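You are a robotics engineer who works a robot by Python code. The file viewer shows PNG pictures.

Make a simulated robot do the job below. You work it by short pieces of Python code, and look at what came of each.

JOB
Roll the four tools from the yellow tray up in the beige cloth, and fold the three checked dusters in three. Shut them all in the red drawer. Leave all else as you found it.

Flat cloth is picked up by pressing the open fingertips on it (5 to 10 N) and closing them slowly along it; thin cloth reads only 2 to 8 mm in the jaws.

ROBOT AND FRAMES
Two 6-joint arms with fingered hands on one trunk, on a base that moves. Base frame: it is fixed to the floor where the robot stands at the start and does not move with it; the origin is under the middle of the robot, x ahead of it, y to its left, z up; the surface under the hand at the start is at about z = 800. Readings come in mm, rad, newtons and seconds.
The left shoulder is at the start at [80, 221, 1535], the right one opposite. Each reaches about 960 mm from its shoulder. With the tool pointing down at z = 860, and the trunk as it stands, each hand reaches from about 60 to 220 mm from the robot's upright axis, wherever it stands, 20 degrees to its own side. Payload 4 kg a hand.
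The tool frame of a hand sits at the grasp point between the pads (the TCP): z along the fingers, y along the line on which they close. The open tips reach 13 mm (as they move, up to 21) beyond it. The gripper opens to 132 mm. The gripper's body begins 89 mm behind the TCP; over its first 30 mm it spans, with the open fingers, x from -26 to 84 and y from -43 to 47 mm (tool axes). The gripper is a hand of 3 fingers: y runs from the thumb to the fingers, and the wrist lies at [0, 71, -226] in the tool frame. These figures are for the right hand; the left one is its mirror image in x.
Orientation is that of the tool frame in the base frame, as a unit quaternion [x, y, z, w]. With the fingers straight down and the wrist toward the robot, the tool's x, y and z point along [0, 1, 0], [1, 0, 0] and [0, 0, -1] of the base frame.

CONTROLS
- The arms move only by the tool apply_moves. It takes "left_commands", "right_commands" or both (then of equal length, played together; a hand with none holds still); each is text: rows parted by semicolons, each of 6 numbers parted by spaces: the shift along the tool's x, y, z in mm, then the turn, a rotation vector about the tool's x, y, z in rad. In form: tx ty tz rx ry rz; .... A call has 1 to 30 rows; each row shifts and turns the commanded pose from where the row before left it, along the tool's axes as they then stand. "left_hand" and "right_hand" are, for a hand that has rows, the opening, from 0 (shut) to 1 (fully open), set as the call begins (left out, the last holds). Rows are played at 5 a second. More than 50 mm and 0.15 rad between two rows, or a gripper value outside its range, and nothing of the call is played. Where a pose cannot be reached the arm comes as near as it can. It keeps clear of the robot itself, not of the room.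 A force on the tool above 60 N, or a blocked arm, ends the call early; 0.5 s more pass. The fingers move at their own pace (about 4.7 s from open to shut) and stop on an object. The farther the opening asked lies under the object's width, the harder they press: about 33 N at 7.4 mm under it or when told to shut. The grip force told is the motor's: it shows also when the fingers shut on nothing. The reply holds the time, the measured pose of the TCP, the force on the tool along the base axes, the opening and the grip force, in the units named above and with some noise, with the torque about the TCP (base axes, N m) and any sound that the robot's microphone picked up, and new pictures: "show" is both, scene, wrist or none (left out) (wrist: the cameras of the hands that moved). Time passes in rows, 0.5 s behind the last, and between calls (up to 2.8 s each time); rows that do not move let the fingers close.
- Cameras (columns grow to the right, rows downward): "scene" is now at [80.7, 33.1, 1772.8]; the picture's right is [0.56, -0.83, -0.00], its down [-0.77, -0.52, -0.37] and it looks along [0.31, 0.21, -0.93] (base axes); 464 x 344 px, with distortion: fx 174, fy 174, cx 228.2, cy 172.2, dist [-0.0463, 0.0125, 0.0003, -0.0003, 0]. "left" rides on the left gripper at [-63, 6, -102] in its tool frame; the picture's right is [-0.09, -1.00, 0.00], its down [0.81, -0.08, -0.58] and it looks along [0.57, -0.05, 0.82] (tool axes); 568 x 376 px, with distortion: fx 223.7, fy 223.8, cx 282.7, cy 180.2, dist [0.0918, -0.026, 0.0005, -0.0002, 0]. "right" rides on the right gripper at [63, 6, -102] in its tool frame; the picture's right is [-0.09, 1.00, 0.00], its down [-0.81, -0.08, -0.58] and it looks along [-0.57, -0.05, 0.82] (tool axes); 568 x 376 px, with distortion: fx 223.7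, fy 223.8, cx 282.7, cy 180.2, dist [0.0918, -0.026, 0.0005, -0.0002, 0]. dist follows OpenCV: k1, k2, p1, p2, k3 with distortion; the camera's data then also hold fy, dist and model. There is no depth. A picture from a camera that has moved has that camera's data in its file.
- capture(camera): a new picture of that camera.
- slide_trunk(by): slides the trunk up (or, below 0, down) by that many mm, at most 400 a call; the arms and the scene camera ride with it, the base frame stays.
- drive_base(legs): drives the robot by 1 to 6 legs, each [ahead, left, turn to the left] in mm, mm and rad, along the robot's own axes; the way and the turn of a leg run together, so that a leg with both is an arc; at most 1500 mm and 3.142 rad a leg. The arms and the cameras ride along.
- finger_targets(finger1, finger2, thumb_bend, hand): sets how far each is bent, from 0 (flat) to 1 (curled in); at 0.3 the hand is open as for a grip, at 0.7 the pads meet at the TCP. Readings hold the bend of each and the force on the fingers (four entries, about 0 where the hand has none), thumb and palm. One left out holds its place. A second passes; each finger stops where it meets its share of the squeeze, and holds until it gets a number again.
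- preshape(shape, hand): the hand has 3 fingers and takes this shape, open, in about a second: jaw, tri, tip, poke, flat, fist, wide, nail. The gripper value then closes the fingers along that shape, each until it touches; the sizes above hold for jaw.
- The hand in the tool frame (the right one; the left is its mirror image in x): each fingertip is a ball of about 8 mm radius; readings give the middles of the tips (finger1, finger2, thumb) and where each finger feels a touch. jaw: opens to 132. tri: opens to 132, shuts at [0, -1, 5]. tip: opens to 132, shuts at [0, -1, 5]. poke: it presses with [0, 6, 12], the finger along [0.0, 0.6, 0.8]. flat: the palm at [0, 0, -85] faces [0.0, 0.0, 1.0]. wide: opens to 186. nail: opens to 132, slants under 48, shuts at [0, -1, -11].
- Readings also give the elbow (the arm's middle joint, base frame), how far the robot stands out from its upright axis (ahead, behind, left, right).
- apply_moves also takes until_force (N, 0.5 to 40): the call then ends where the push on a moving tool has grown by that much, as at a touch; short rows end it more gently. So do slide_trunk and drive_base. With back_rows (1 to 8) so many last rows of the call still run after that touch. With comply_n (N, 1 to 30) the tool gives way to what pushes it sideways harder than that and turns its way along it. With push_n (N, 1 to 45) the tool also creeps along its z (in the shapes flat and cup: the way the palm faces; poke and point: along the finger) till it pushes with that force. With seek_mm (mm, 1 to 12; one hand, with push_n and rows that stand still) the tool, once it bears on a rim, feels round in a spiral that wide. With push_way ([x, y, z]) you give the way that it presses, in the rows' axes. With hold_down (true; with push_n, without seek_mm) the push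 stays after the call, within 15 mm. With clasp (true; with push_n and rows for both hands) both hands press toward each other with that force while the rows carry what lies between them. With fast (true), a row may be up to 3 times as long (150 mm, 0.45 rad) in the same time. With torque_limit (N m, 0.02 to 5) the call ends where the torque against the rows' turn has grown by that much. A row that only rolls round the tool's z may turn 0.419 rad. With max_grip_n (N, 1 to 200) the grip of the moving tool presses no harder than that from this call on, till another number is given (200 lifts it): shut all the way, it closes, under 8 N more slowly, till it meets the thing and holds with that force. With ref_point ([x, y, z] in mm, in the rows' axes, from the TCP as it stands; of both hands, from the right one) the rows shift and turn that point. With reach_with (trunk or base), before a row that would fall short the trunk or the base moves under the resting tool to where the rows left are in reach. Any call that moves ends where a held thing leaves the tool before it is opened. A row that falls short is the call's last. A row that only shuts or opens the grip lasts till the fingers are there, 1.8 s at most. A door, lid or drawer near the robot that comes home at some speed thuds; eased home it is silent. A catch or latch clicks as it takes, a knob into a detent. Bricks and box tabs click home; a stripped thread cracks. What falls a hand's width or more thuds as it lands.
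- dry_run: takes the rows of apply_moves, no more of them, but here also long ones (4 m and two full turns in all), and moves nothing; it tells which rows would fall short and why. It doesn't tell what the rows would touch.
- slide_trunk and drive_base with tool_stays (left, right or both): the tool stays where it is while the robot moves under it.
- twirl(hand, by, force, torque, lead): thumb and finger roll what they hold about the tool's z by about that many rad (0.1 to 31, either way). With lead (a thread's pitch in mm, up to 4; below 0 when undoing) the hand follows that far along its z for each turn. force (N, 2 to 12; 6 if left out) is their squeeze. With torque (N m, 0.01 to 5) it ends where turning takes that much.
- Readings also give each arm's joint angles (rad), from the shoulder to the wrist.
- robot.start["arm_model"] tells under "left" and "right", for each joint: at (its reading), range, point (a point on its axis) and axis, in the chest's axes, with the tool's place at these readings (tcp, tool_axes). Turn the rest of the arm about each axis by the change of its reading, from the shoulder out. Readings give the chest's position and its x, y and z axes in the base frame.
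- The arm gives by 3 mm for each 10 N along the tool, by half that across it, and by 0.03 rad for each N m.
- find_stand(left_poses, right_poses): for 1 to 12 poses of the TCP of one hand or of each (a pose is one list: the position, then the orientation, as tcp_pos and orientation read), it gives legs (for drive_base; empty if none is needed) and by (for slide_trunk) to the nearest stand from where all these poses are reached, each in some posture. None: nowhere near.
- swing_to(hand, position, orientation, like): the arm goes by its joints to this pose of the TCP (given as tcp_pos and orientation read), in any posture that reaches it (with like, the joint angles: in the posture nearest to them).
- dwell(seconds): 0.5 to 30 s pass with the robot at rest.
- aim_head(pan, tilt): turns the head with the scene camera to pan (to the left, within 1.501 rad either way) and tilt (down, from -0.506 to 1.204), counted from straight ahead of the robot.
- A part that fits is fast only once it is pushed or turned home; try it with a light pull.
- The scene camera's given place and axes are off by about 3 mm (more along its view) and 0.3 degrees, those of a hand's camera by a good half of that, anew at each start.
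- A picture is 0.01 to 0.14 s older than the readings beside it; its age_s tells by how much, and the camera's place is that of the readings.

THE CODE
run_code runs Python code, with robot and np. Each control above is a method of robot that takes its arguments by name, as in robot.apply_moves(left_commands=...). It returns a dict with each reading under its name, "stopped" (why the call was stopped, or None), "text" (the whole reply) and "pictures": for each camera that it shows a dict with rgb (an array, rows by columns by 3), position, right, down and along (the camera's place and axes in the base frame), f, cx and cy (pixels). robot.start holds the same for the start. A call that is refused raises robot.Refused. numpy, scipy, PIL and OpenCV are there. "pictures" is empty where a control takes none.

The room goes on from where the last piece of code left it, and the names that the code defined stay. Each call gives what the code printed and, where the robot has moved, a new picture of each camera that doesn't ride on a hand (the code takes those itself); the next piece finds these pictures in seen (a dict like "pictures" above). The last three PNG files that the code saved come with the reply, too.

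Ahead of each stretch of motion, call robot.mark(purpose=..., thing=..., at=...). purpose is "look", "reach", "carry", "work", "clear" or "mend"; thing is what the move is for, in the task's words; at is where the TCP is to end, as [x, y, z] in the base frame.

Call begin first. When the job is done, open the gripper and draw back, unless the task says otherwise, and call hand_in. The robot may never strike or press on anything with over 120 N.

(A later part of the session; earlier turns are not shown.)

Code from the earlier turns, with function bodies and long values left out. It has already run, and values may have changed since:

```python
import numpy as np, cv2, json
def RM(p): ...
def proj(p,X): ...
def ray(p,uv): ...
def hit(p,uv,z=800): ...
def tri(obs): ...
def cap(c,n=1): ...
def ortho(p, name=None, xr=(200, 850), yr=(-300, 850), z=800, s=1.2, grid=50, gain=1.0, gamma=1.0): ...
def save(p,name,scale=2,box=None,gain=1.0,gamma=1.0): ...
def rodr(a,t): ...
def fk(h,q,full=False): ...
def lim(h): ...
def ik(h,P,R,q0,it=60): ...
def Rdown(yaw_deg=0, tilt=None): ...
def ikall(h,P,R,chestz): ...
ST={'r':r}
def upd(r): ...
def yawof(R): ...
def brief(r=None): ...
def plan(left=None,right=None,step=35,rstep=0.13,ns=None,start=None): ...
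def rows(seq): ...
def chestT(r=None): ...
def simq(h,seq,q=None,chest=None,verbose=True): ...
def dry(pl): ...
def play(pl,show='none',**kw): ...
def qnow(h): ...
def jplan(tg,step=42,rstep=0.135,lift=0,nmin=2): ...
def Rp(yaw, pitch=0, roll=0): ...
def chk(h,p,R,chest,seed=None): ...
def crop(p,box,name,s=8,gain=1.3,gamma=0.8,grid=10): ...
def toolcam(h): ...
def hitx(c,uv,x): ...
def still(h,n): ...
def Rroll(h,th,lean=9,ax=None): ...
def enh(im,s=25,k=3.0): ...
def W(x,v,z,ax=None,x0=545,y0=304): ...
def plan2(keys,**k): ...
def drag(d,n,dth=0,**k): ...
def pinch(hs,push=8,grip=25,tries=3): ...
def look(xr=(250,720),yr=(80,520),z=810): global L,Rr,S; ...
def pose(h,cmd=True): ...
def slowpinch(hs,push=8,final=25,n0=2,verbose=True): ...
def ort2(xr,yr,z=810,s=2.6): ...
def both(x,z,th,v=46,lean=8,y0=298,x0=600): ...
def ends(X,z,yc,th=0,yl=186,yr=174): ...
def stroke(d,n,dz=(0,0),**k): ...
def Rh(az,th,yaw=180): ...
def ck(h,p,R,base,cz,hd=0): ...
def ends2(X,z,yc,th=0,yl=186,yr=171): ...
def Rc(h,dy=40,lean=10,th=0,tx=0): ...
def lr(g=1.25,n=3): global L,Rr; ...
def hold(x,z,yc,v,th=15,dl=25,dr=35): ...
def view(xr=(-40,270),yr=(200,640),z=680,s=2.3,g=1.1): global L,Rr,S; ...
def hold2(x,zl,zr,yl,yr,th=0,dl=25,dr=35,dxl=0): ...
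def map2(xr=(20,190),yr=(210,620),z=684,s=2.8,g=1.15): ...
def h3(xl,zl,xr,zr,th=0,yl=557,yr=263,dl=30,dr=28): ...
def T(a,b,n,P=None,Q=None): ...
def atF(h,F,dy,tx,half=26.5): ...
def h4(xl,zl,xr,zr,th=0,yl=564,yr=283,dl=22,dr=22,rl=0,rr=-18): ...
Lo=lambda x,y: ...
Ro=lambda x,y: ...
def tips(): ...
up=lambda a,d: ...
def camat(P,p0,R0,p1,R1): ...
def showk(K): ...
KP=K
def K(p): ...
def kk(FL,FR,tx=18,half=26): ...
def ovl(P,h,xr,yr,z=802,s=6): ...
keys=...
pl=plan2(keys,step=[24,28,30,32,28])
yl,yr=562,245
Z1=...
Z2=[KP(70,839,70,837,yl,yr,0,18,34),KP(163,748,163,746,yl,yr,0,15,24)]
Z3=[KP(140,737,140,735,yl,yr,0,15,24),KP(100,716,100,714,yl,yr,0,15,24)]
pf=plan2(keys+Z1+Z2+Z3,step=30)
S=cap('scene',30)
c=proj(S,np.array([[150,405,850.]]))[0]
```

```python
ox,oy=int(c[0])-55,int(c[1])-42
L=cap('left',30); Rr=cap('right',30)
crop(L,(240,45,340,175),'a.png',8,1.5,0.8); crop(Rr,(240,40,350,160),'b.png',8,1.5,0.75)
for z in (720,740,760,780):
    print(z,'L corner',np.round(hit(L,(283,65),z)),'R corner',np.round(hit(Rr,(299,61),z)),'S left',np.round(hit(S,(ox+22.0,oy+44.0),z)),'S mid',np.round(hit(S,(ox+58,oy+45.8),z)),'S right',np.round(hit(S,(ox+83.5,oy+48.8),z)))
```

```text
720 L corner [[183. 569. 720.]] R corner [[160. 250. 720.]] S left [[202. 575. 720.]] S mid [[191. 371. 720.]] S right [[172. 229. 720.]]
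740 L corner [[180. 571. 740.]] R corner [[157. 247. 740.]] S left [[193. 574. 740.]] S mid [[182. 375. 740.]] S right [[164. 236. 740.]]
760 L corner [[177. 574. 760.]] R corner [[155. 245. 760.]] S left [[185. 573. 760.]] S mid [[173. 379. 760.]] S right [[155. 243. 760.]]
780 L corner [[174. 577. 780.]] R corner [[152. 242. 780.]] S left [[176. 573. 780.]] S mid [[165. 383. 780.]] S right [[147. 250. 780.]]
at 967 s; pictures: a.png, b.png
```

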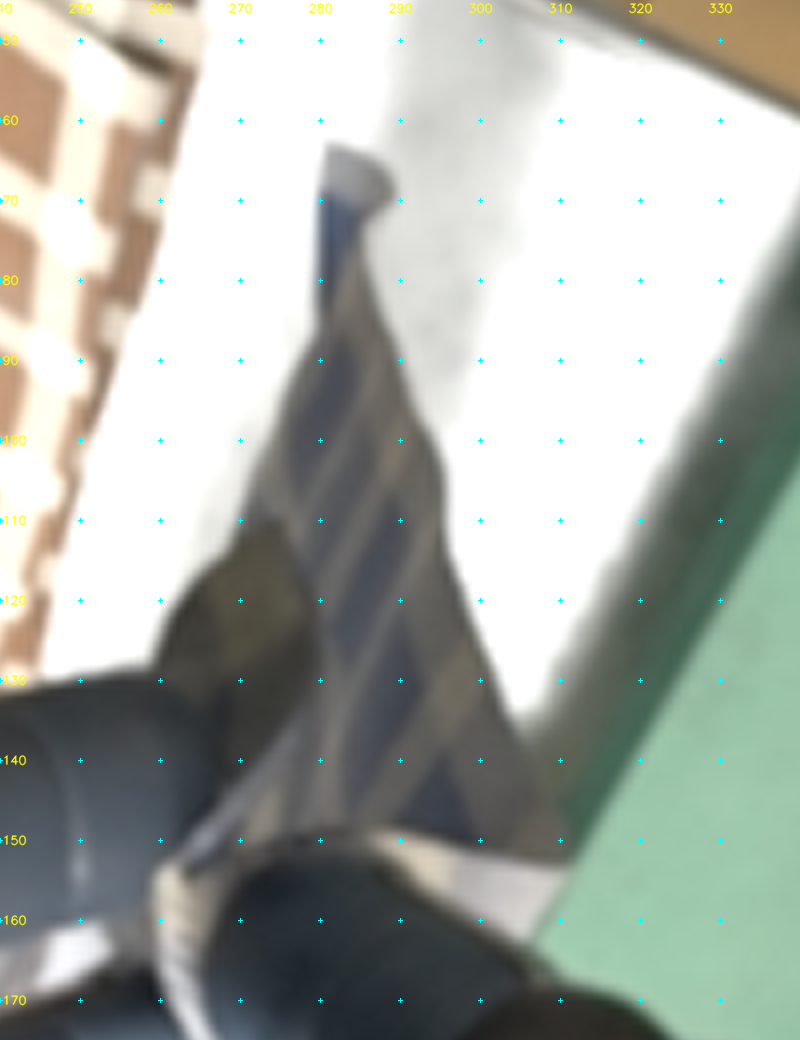

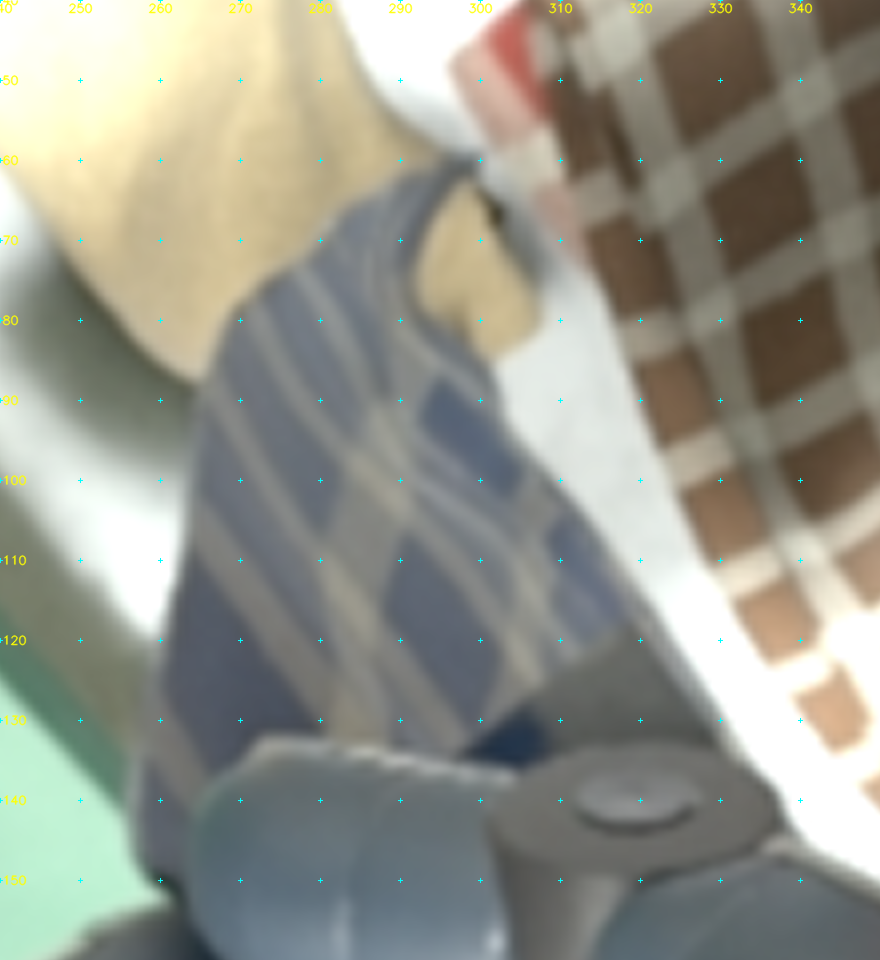

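```python
Z1=[KP(160,937,168,948,yl,yr,3,18,32),KP(134,918,143,929,yl,yr,2,18,32),KP(98,889,106,900,yl,yr,0,18,33),KP(36,839,43,850,yl,yr,0,18,35)]
pl=plan2(Z1,step=[19,11,13,14]); dry(pl)
robot.mark(purpose='work',thing='blue checked duster (lay the first third)',at=[36,562,839])
r=play(pl); brief()
lr(1.15,20)
S=cap('scene',30); ortho(S,'o2.png',xr=(-20,230),yr=(190,630),z=692,s=2.4,grid=20,gain=1.2,gamma=0.9)
map2(xr=(0,190),yr=(200,620),z=694,s=2.8,g=1.1)
```

```text
every row is in reach
left fingertips at the last pose, as now bent (base frame): [[17.0, 568.0, 836.0], [26.0, 546.0, 834.0], [35.0, 561.0, 838.0]]
right fingertips at the last pose, as now bent (base frame): [[35.0, 237.0, 850.0], [55.0, 252.0, 848.0], [51.0, 240.0, 850.0]]
t 971.3 stopped None base [-307.8, 543.9, 0.004] chest z 1380.8
  left [35.9, 560.9, 839.3] yaw -161.7 z [ 0. -0. -1.] F [-0.7, 0.2, 0.8] open 5.2 grip 25.1 ff [0.0, 0.1, 0.0, 0.1, 0.0, 0.0] q [-0.86 -0.2   2.06 -0.64 -1.55 -2.05]
  right [42.4, 245.8, 850.8] yaw 145.1 z [-0.  0. -1.] F [0.2, 0.6, 1.0] open 6.7 grip 25.1 ff [0.1, 0.0, 0.0, 0.0, 0.0, 0.1] q [ 0.18 -0.44  2.27 -0.29 -1.2  -2.7 ]
  >> left joints allow a turn about the tool's z of: [0.873, -0.698]
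  >> right joints allow a turn about the tool's z of: [1.222, -0.175]
  >> stops so far: 1
at 971 s; pictures: scene, lr.png, o2.png, o.png
```

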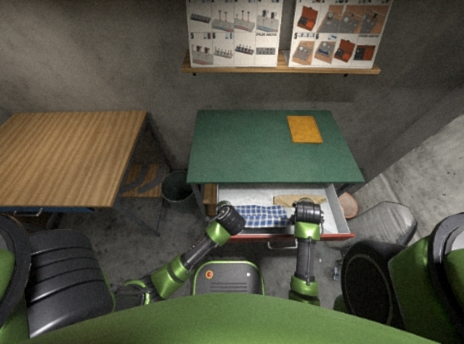

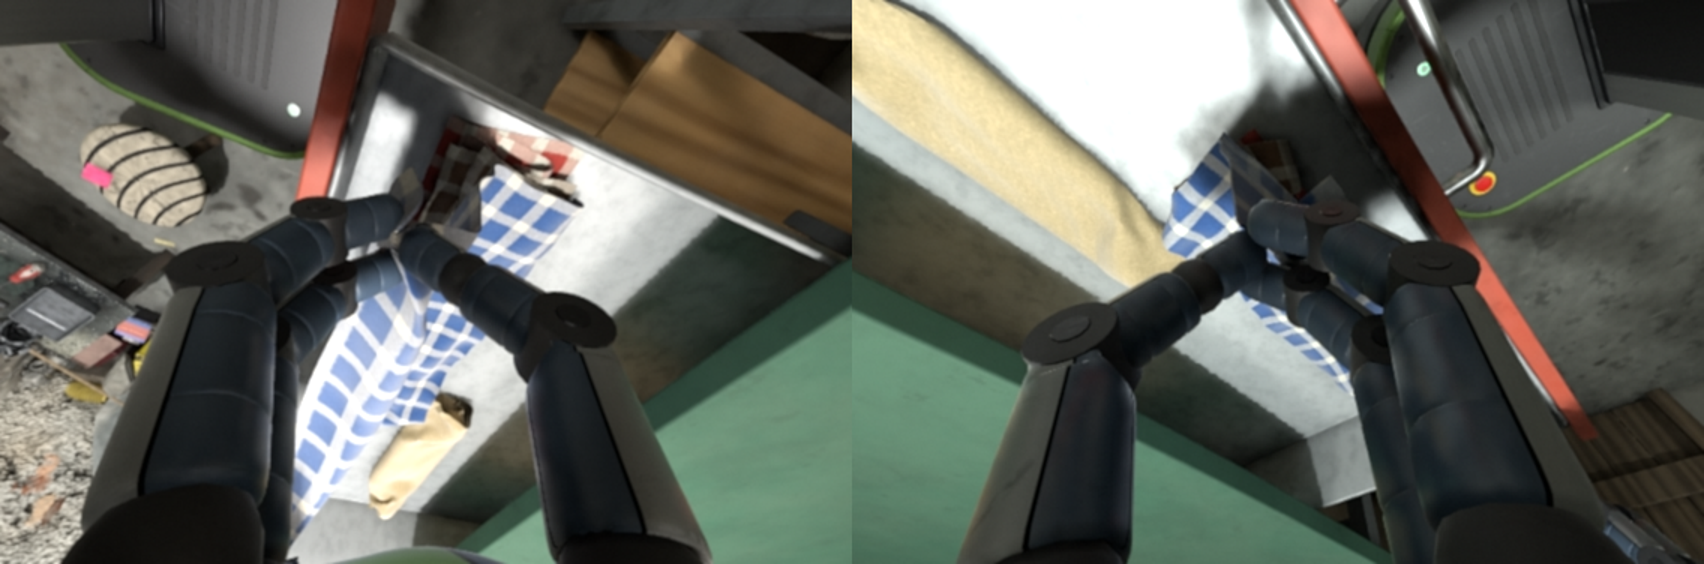

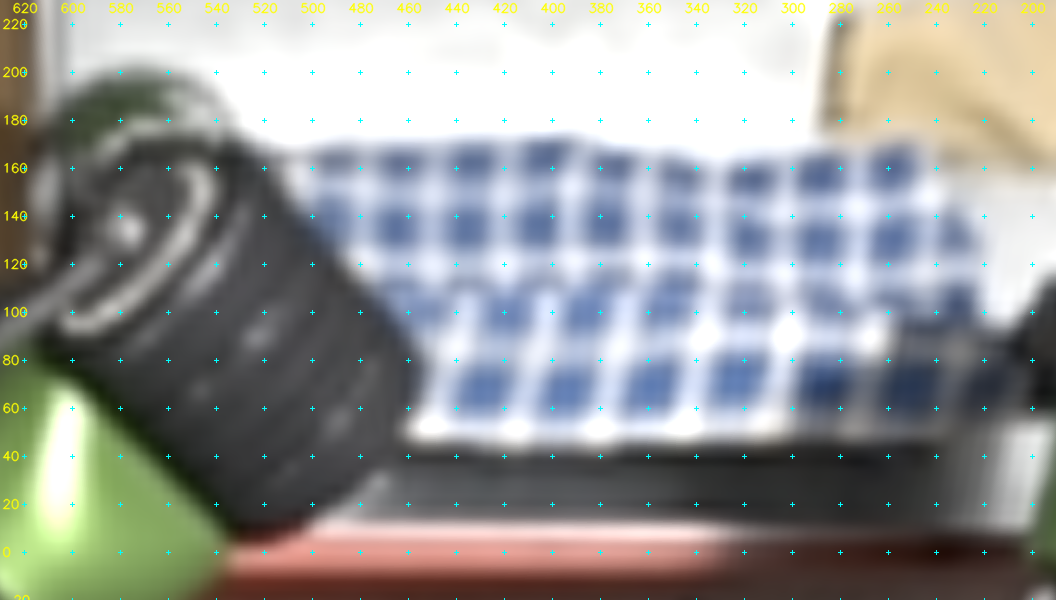

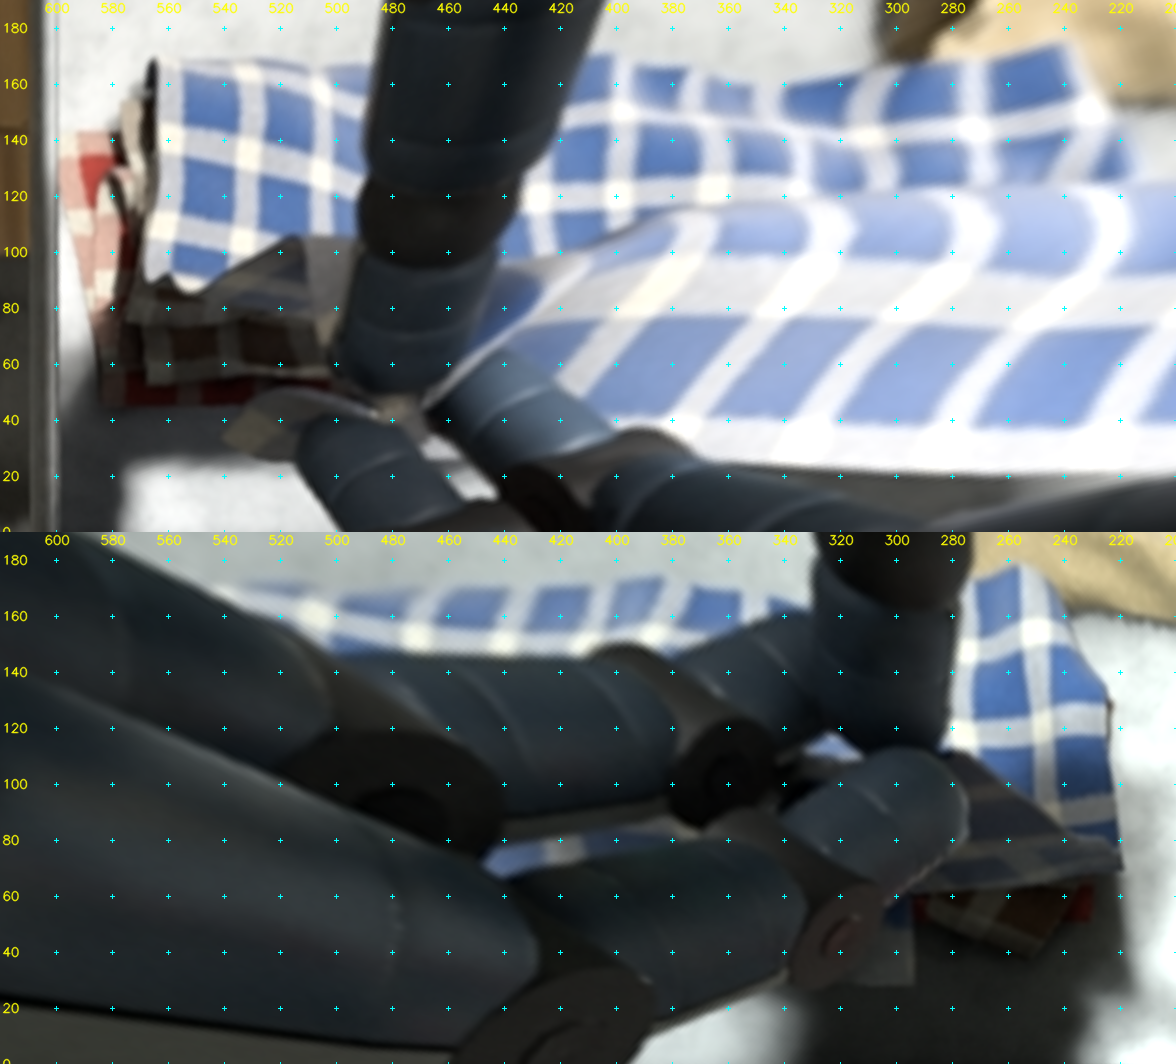

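```python
L=cap('left',40); Rr=cap('right',40)
crop(L,(290,80,410,210),'a.png',9,1.0,1.0); crop(L,(245,190,340,295),'b.png',10,1.0,1.1)
crop(Rr,(195,75,315,190),'c.png',9,1.3,0.8)
```

```text
at 971 s; pictures: a.png, b.png, c.png
```

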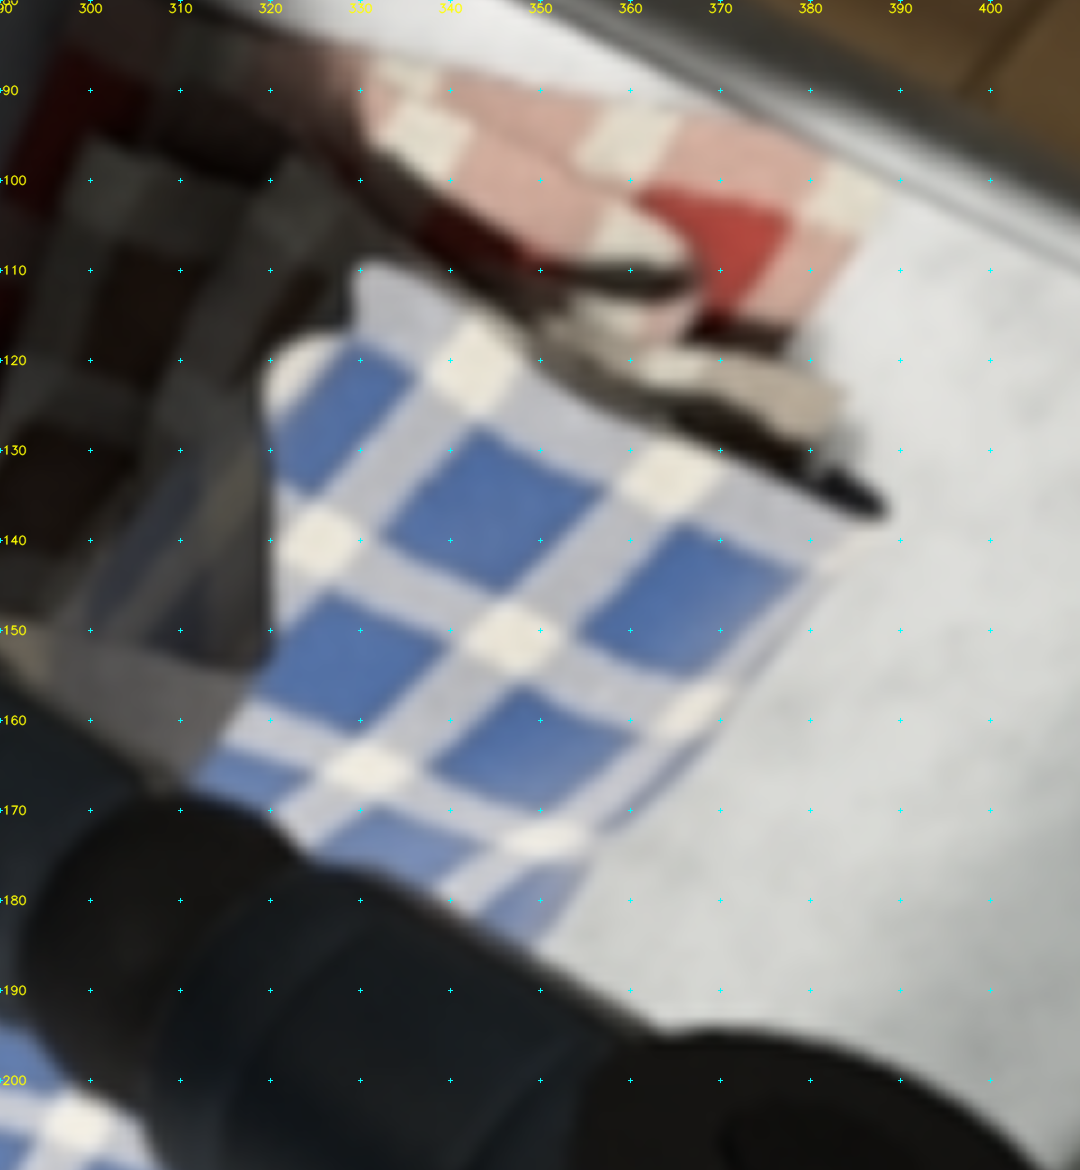

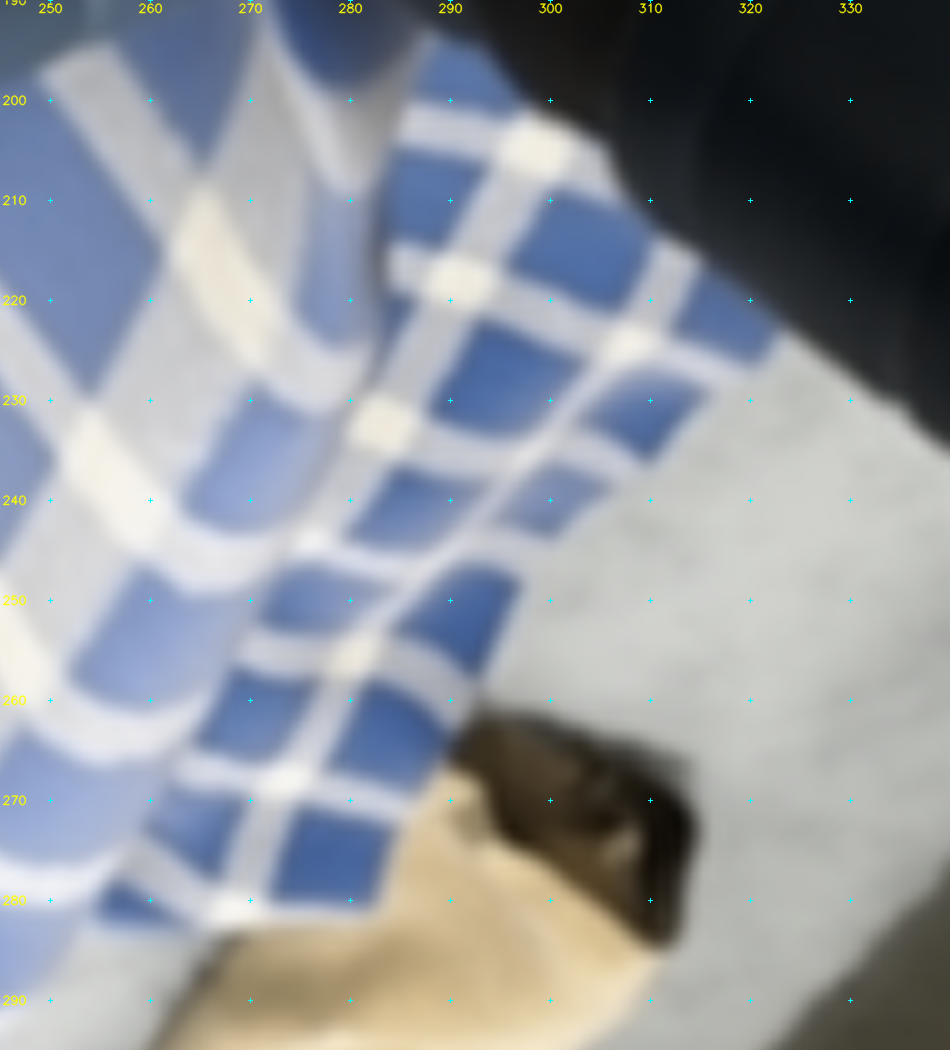

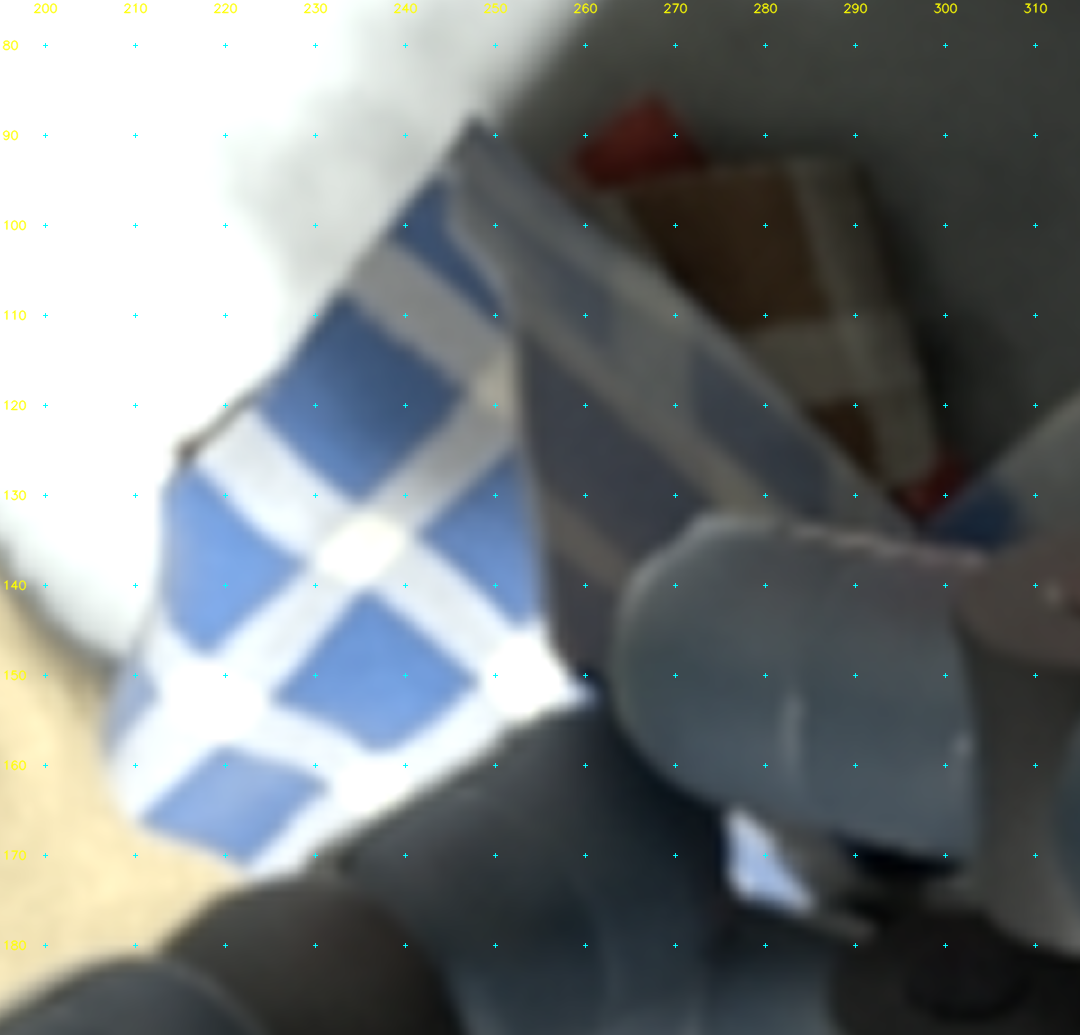

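```python
pl=plan2([KP(40,884,48,893,yl,yr,0,18,35),KP(12,888,28,896,yl,yr,0,18,36)],step=[15,8]); dry(pl)
robot.mark(purpose='work',thing='blue checked duster (draw the first third onto the stack)',at=[12,562,888])
r=play(pl); brief()
lr(1.15,20)
S=cap('scene',30); ortho(S,'o2.png',xr=(-20,230),yr=(190,630),z=692,s=2.4,grid=20,gain=1.2,gamma=0.9)
map2(xr=(0,190),yr=(200,620),z=694,s=2.8,g=1.1)
```

```text
every row is in reach
left fingertips at the last pose, as now bent (base frame): [[-7.0, 569.0, 885.0], [2.0, 547.0, 883.0], [11.0, 562.0, 887.0]]
right fingertips at the last pose, as now bent (base frame): [[20.0, 236.0, 895.0], [41.0, 251.0, 894.0], [36.0, 239.0, 896.0]]
t 973.7 stopped None base [-307.8, 543.9, 0.004] chest z 1380.8
  left [11.9, 562.7, 887.5] yaw -162.2 z [ 0. -0. -1.] F [-0.4, 0.5, 0.7] open 5.2 grip 25.2 ff [0.1, 0.0, 0.0, 0.0, 0.1, 0.0] q [-0.92 -0.22  2.22 -0.66 -1.69 -2.09]
  right [27.6, 245.2, 896.3] yaw 144.1 z [-0.  0. -1.] F [-0.6, 0.7, 0.7] open 6.7 grip 25.4 ff [0.1, 0.1, 0.0, 0.0, 0.0, 0.0] q [ 0.19 -0.45  2.41 -0.28 -1.32 -2.73]
  >> left joints allow a turn about the tool's z of: [0.873, -0.349]
  >> right joints allow a turn about the tool's z of: [1.047, -0.175]
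  >> stops so far: 1
at 974 s; pictures: scene, lr.png, o2.png, o.png
```

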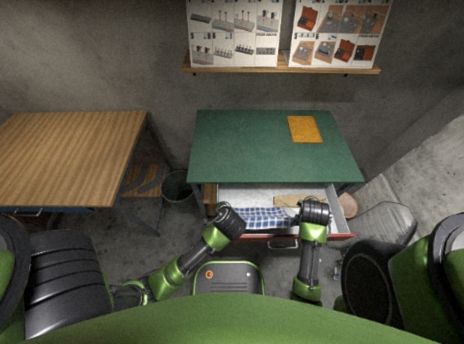

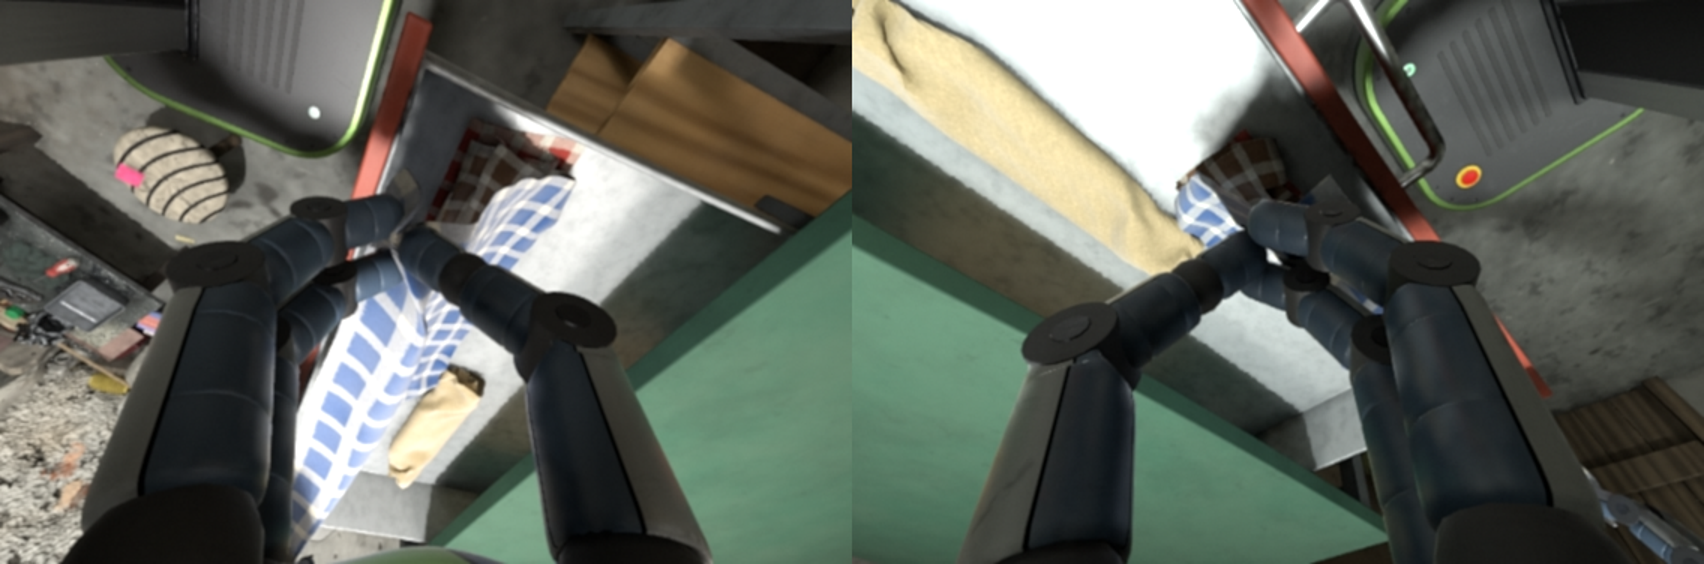

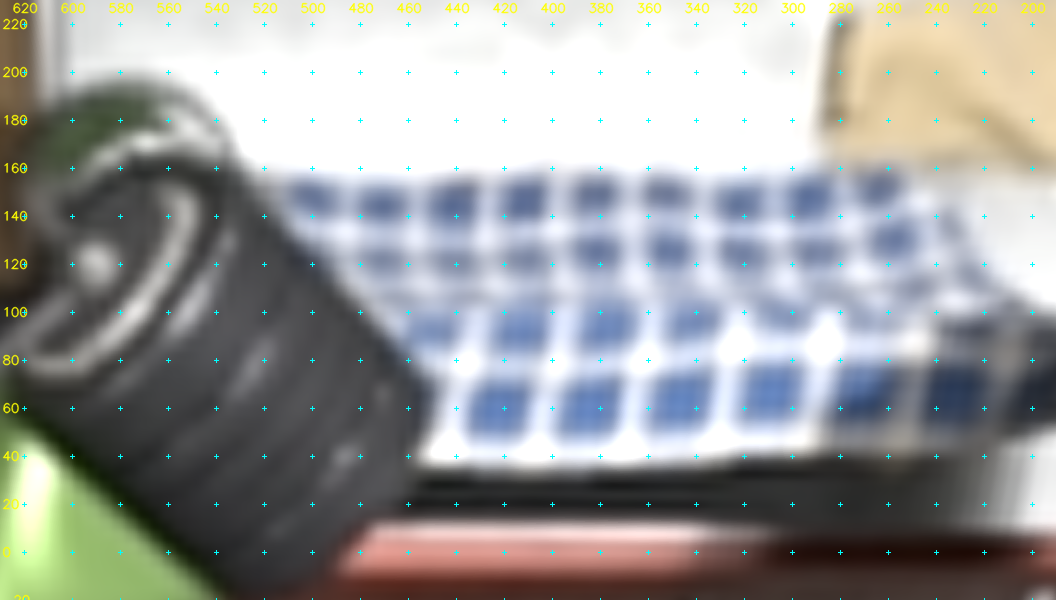

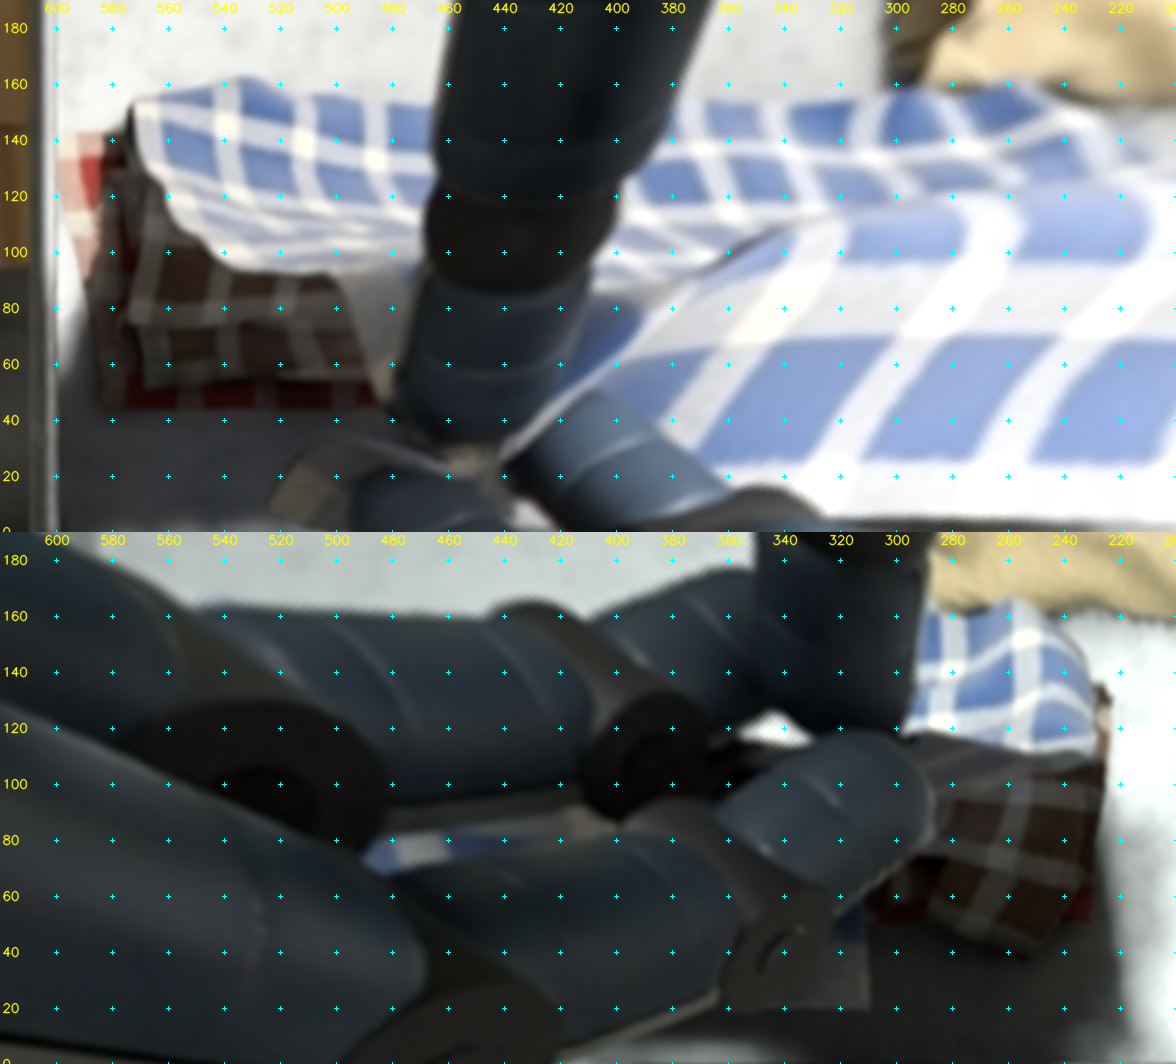

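```python
L=cap('left',40); Rr=cap('right',40)
crop(L,(305,85,405,185),'a.png',10,1.25,0.8); crop(L,(255,210,335,285),'b.png',12,1.0,1.1)
crop(Rr,(200,95,290,180),'c.png',11,1.1,0.9)
```

```text
at 974 s; pictures: a.png, b.png, c.png
```

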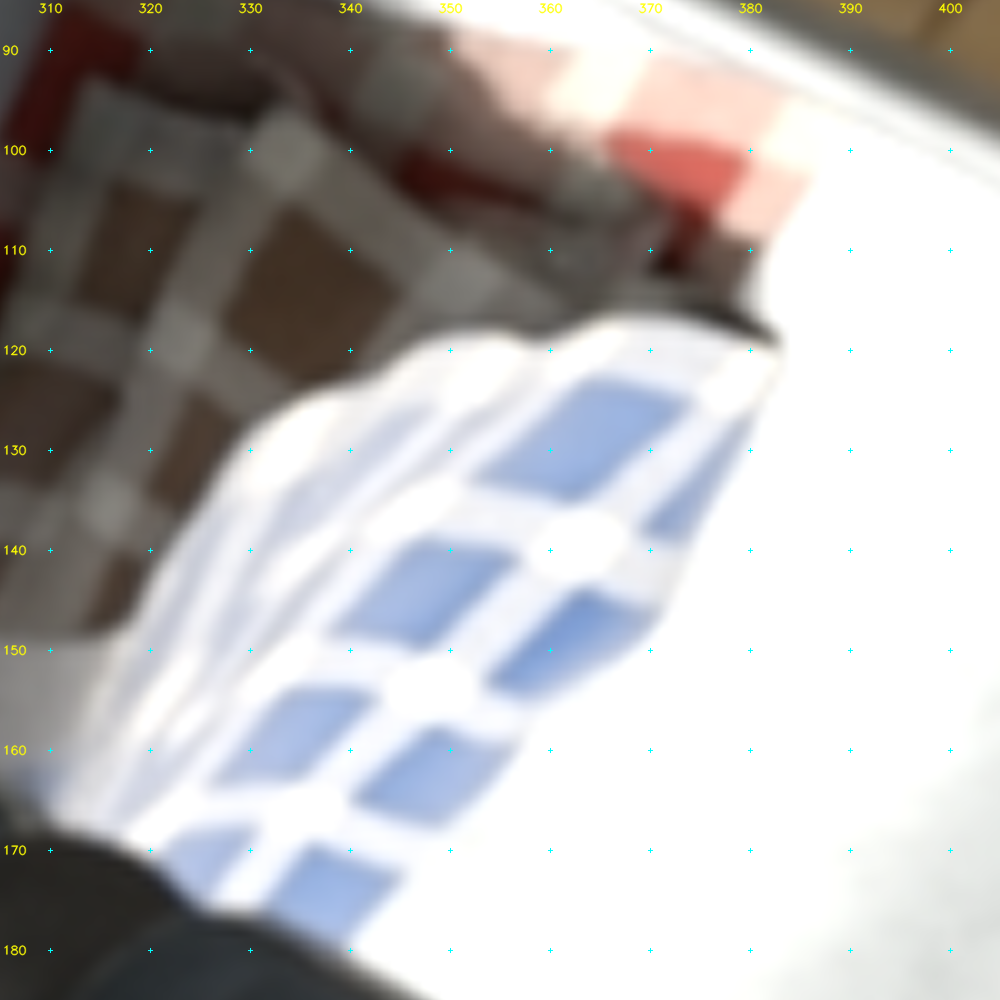

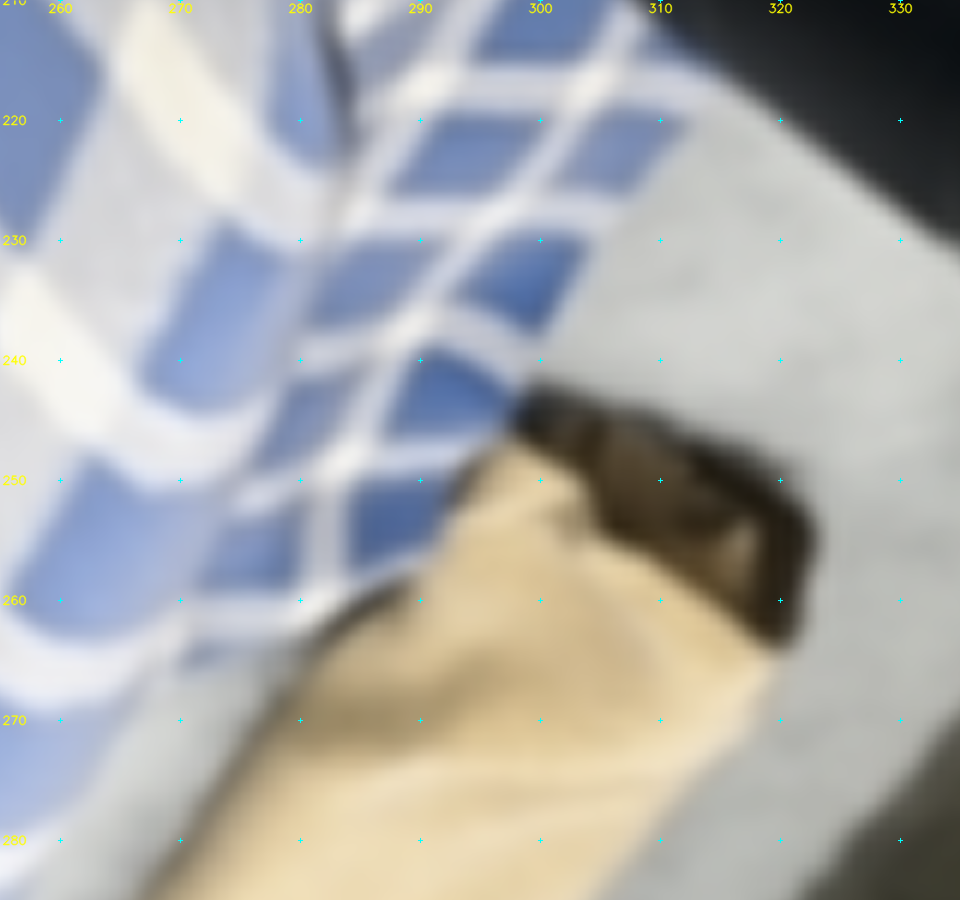

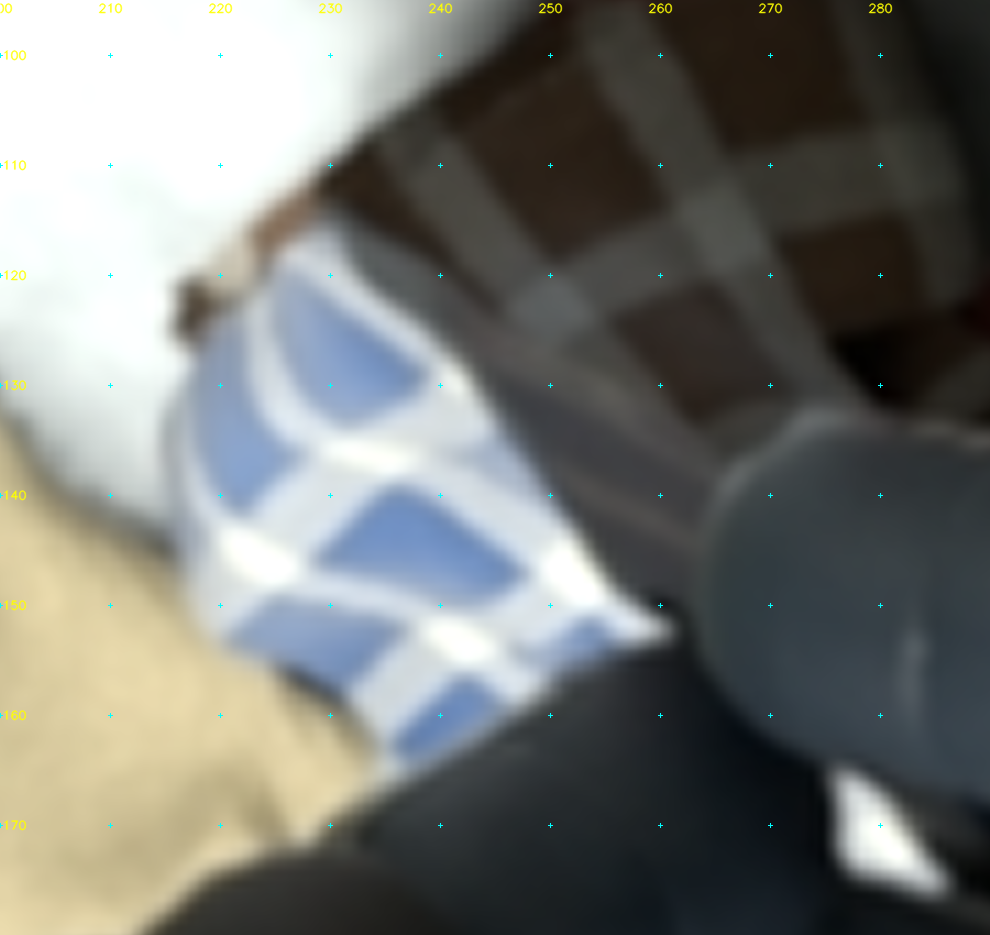

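```python
pl=plan2([KP(-6,886,8,894,yl,yr,0,18,37)],step=7); dry(pl)
r=play(pl); brief()
L=cap('left',30); Rr=cap('right',30)
crop(L,(305,85,405,185),'a.png',9,1.1,0.9); crop(Rr,(200,95,290,180),'c.png',10,1.1,0.9)
map2(xr=(0,190),yr=(200,620),z=694,s=2.8,g=1.05)
```

```text
every row is in reach
left fingertips at the last pose, as now bent (base frame): [[-25.0, 568.0, 883.0], [-16.0, 546.0, 881.0], [-7.0, 562.0, 885.0]]
right fingertips at the last pose, as now bent (base frame): [[0.0, 236.0, 893.0], [21.0, 250.0, 892.0], [16.0, 239.0, 894.0]]
t 975.1 stopped None base [-307.8, 543.9, 0.004] chest z 1380.8
  left [-6.6, 561.9, 886.6] yaw -161.7 z [ 0. -0. -1.] F [-0.8, 0.3, 0.4] open 5.2 grip 25.2 ff [0.0, 0.0, 0.0, 0.0, 0.0, 0.0] q [-0.97 -0.25  2.24 -0.68 -1.72 -2.04]
  right [7.9, 244.5, 894.1] yaw 142.8 z [ 0.01 -0.   -1.  ] F [-0.2, 0.8, 0.6] open 6.7 grip 25.4 ff [0.0, 0.1, 0.0, 0.0, 0.0, 0.0] q [ 0.2  -0.52  2.44 -0.3  -1.28 -2.71]
  >> left joints allow a turn about the tool's z of: [0.873, -0.349]
  >> right joints allow a turn about the tool's z of: [1.047, 0.0]
  >> stops so far: 1
at 976 s; pictures: scene, a.png, c.png, o.png
```

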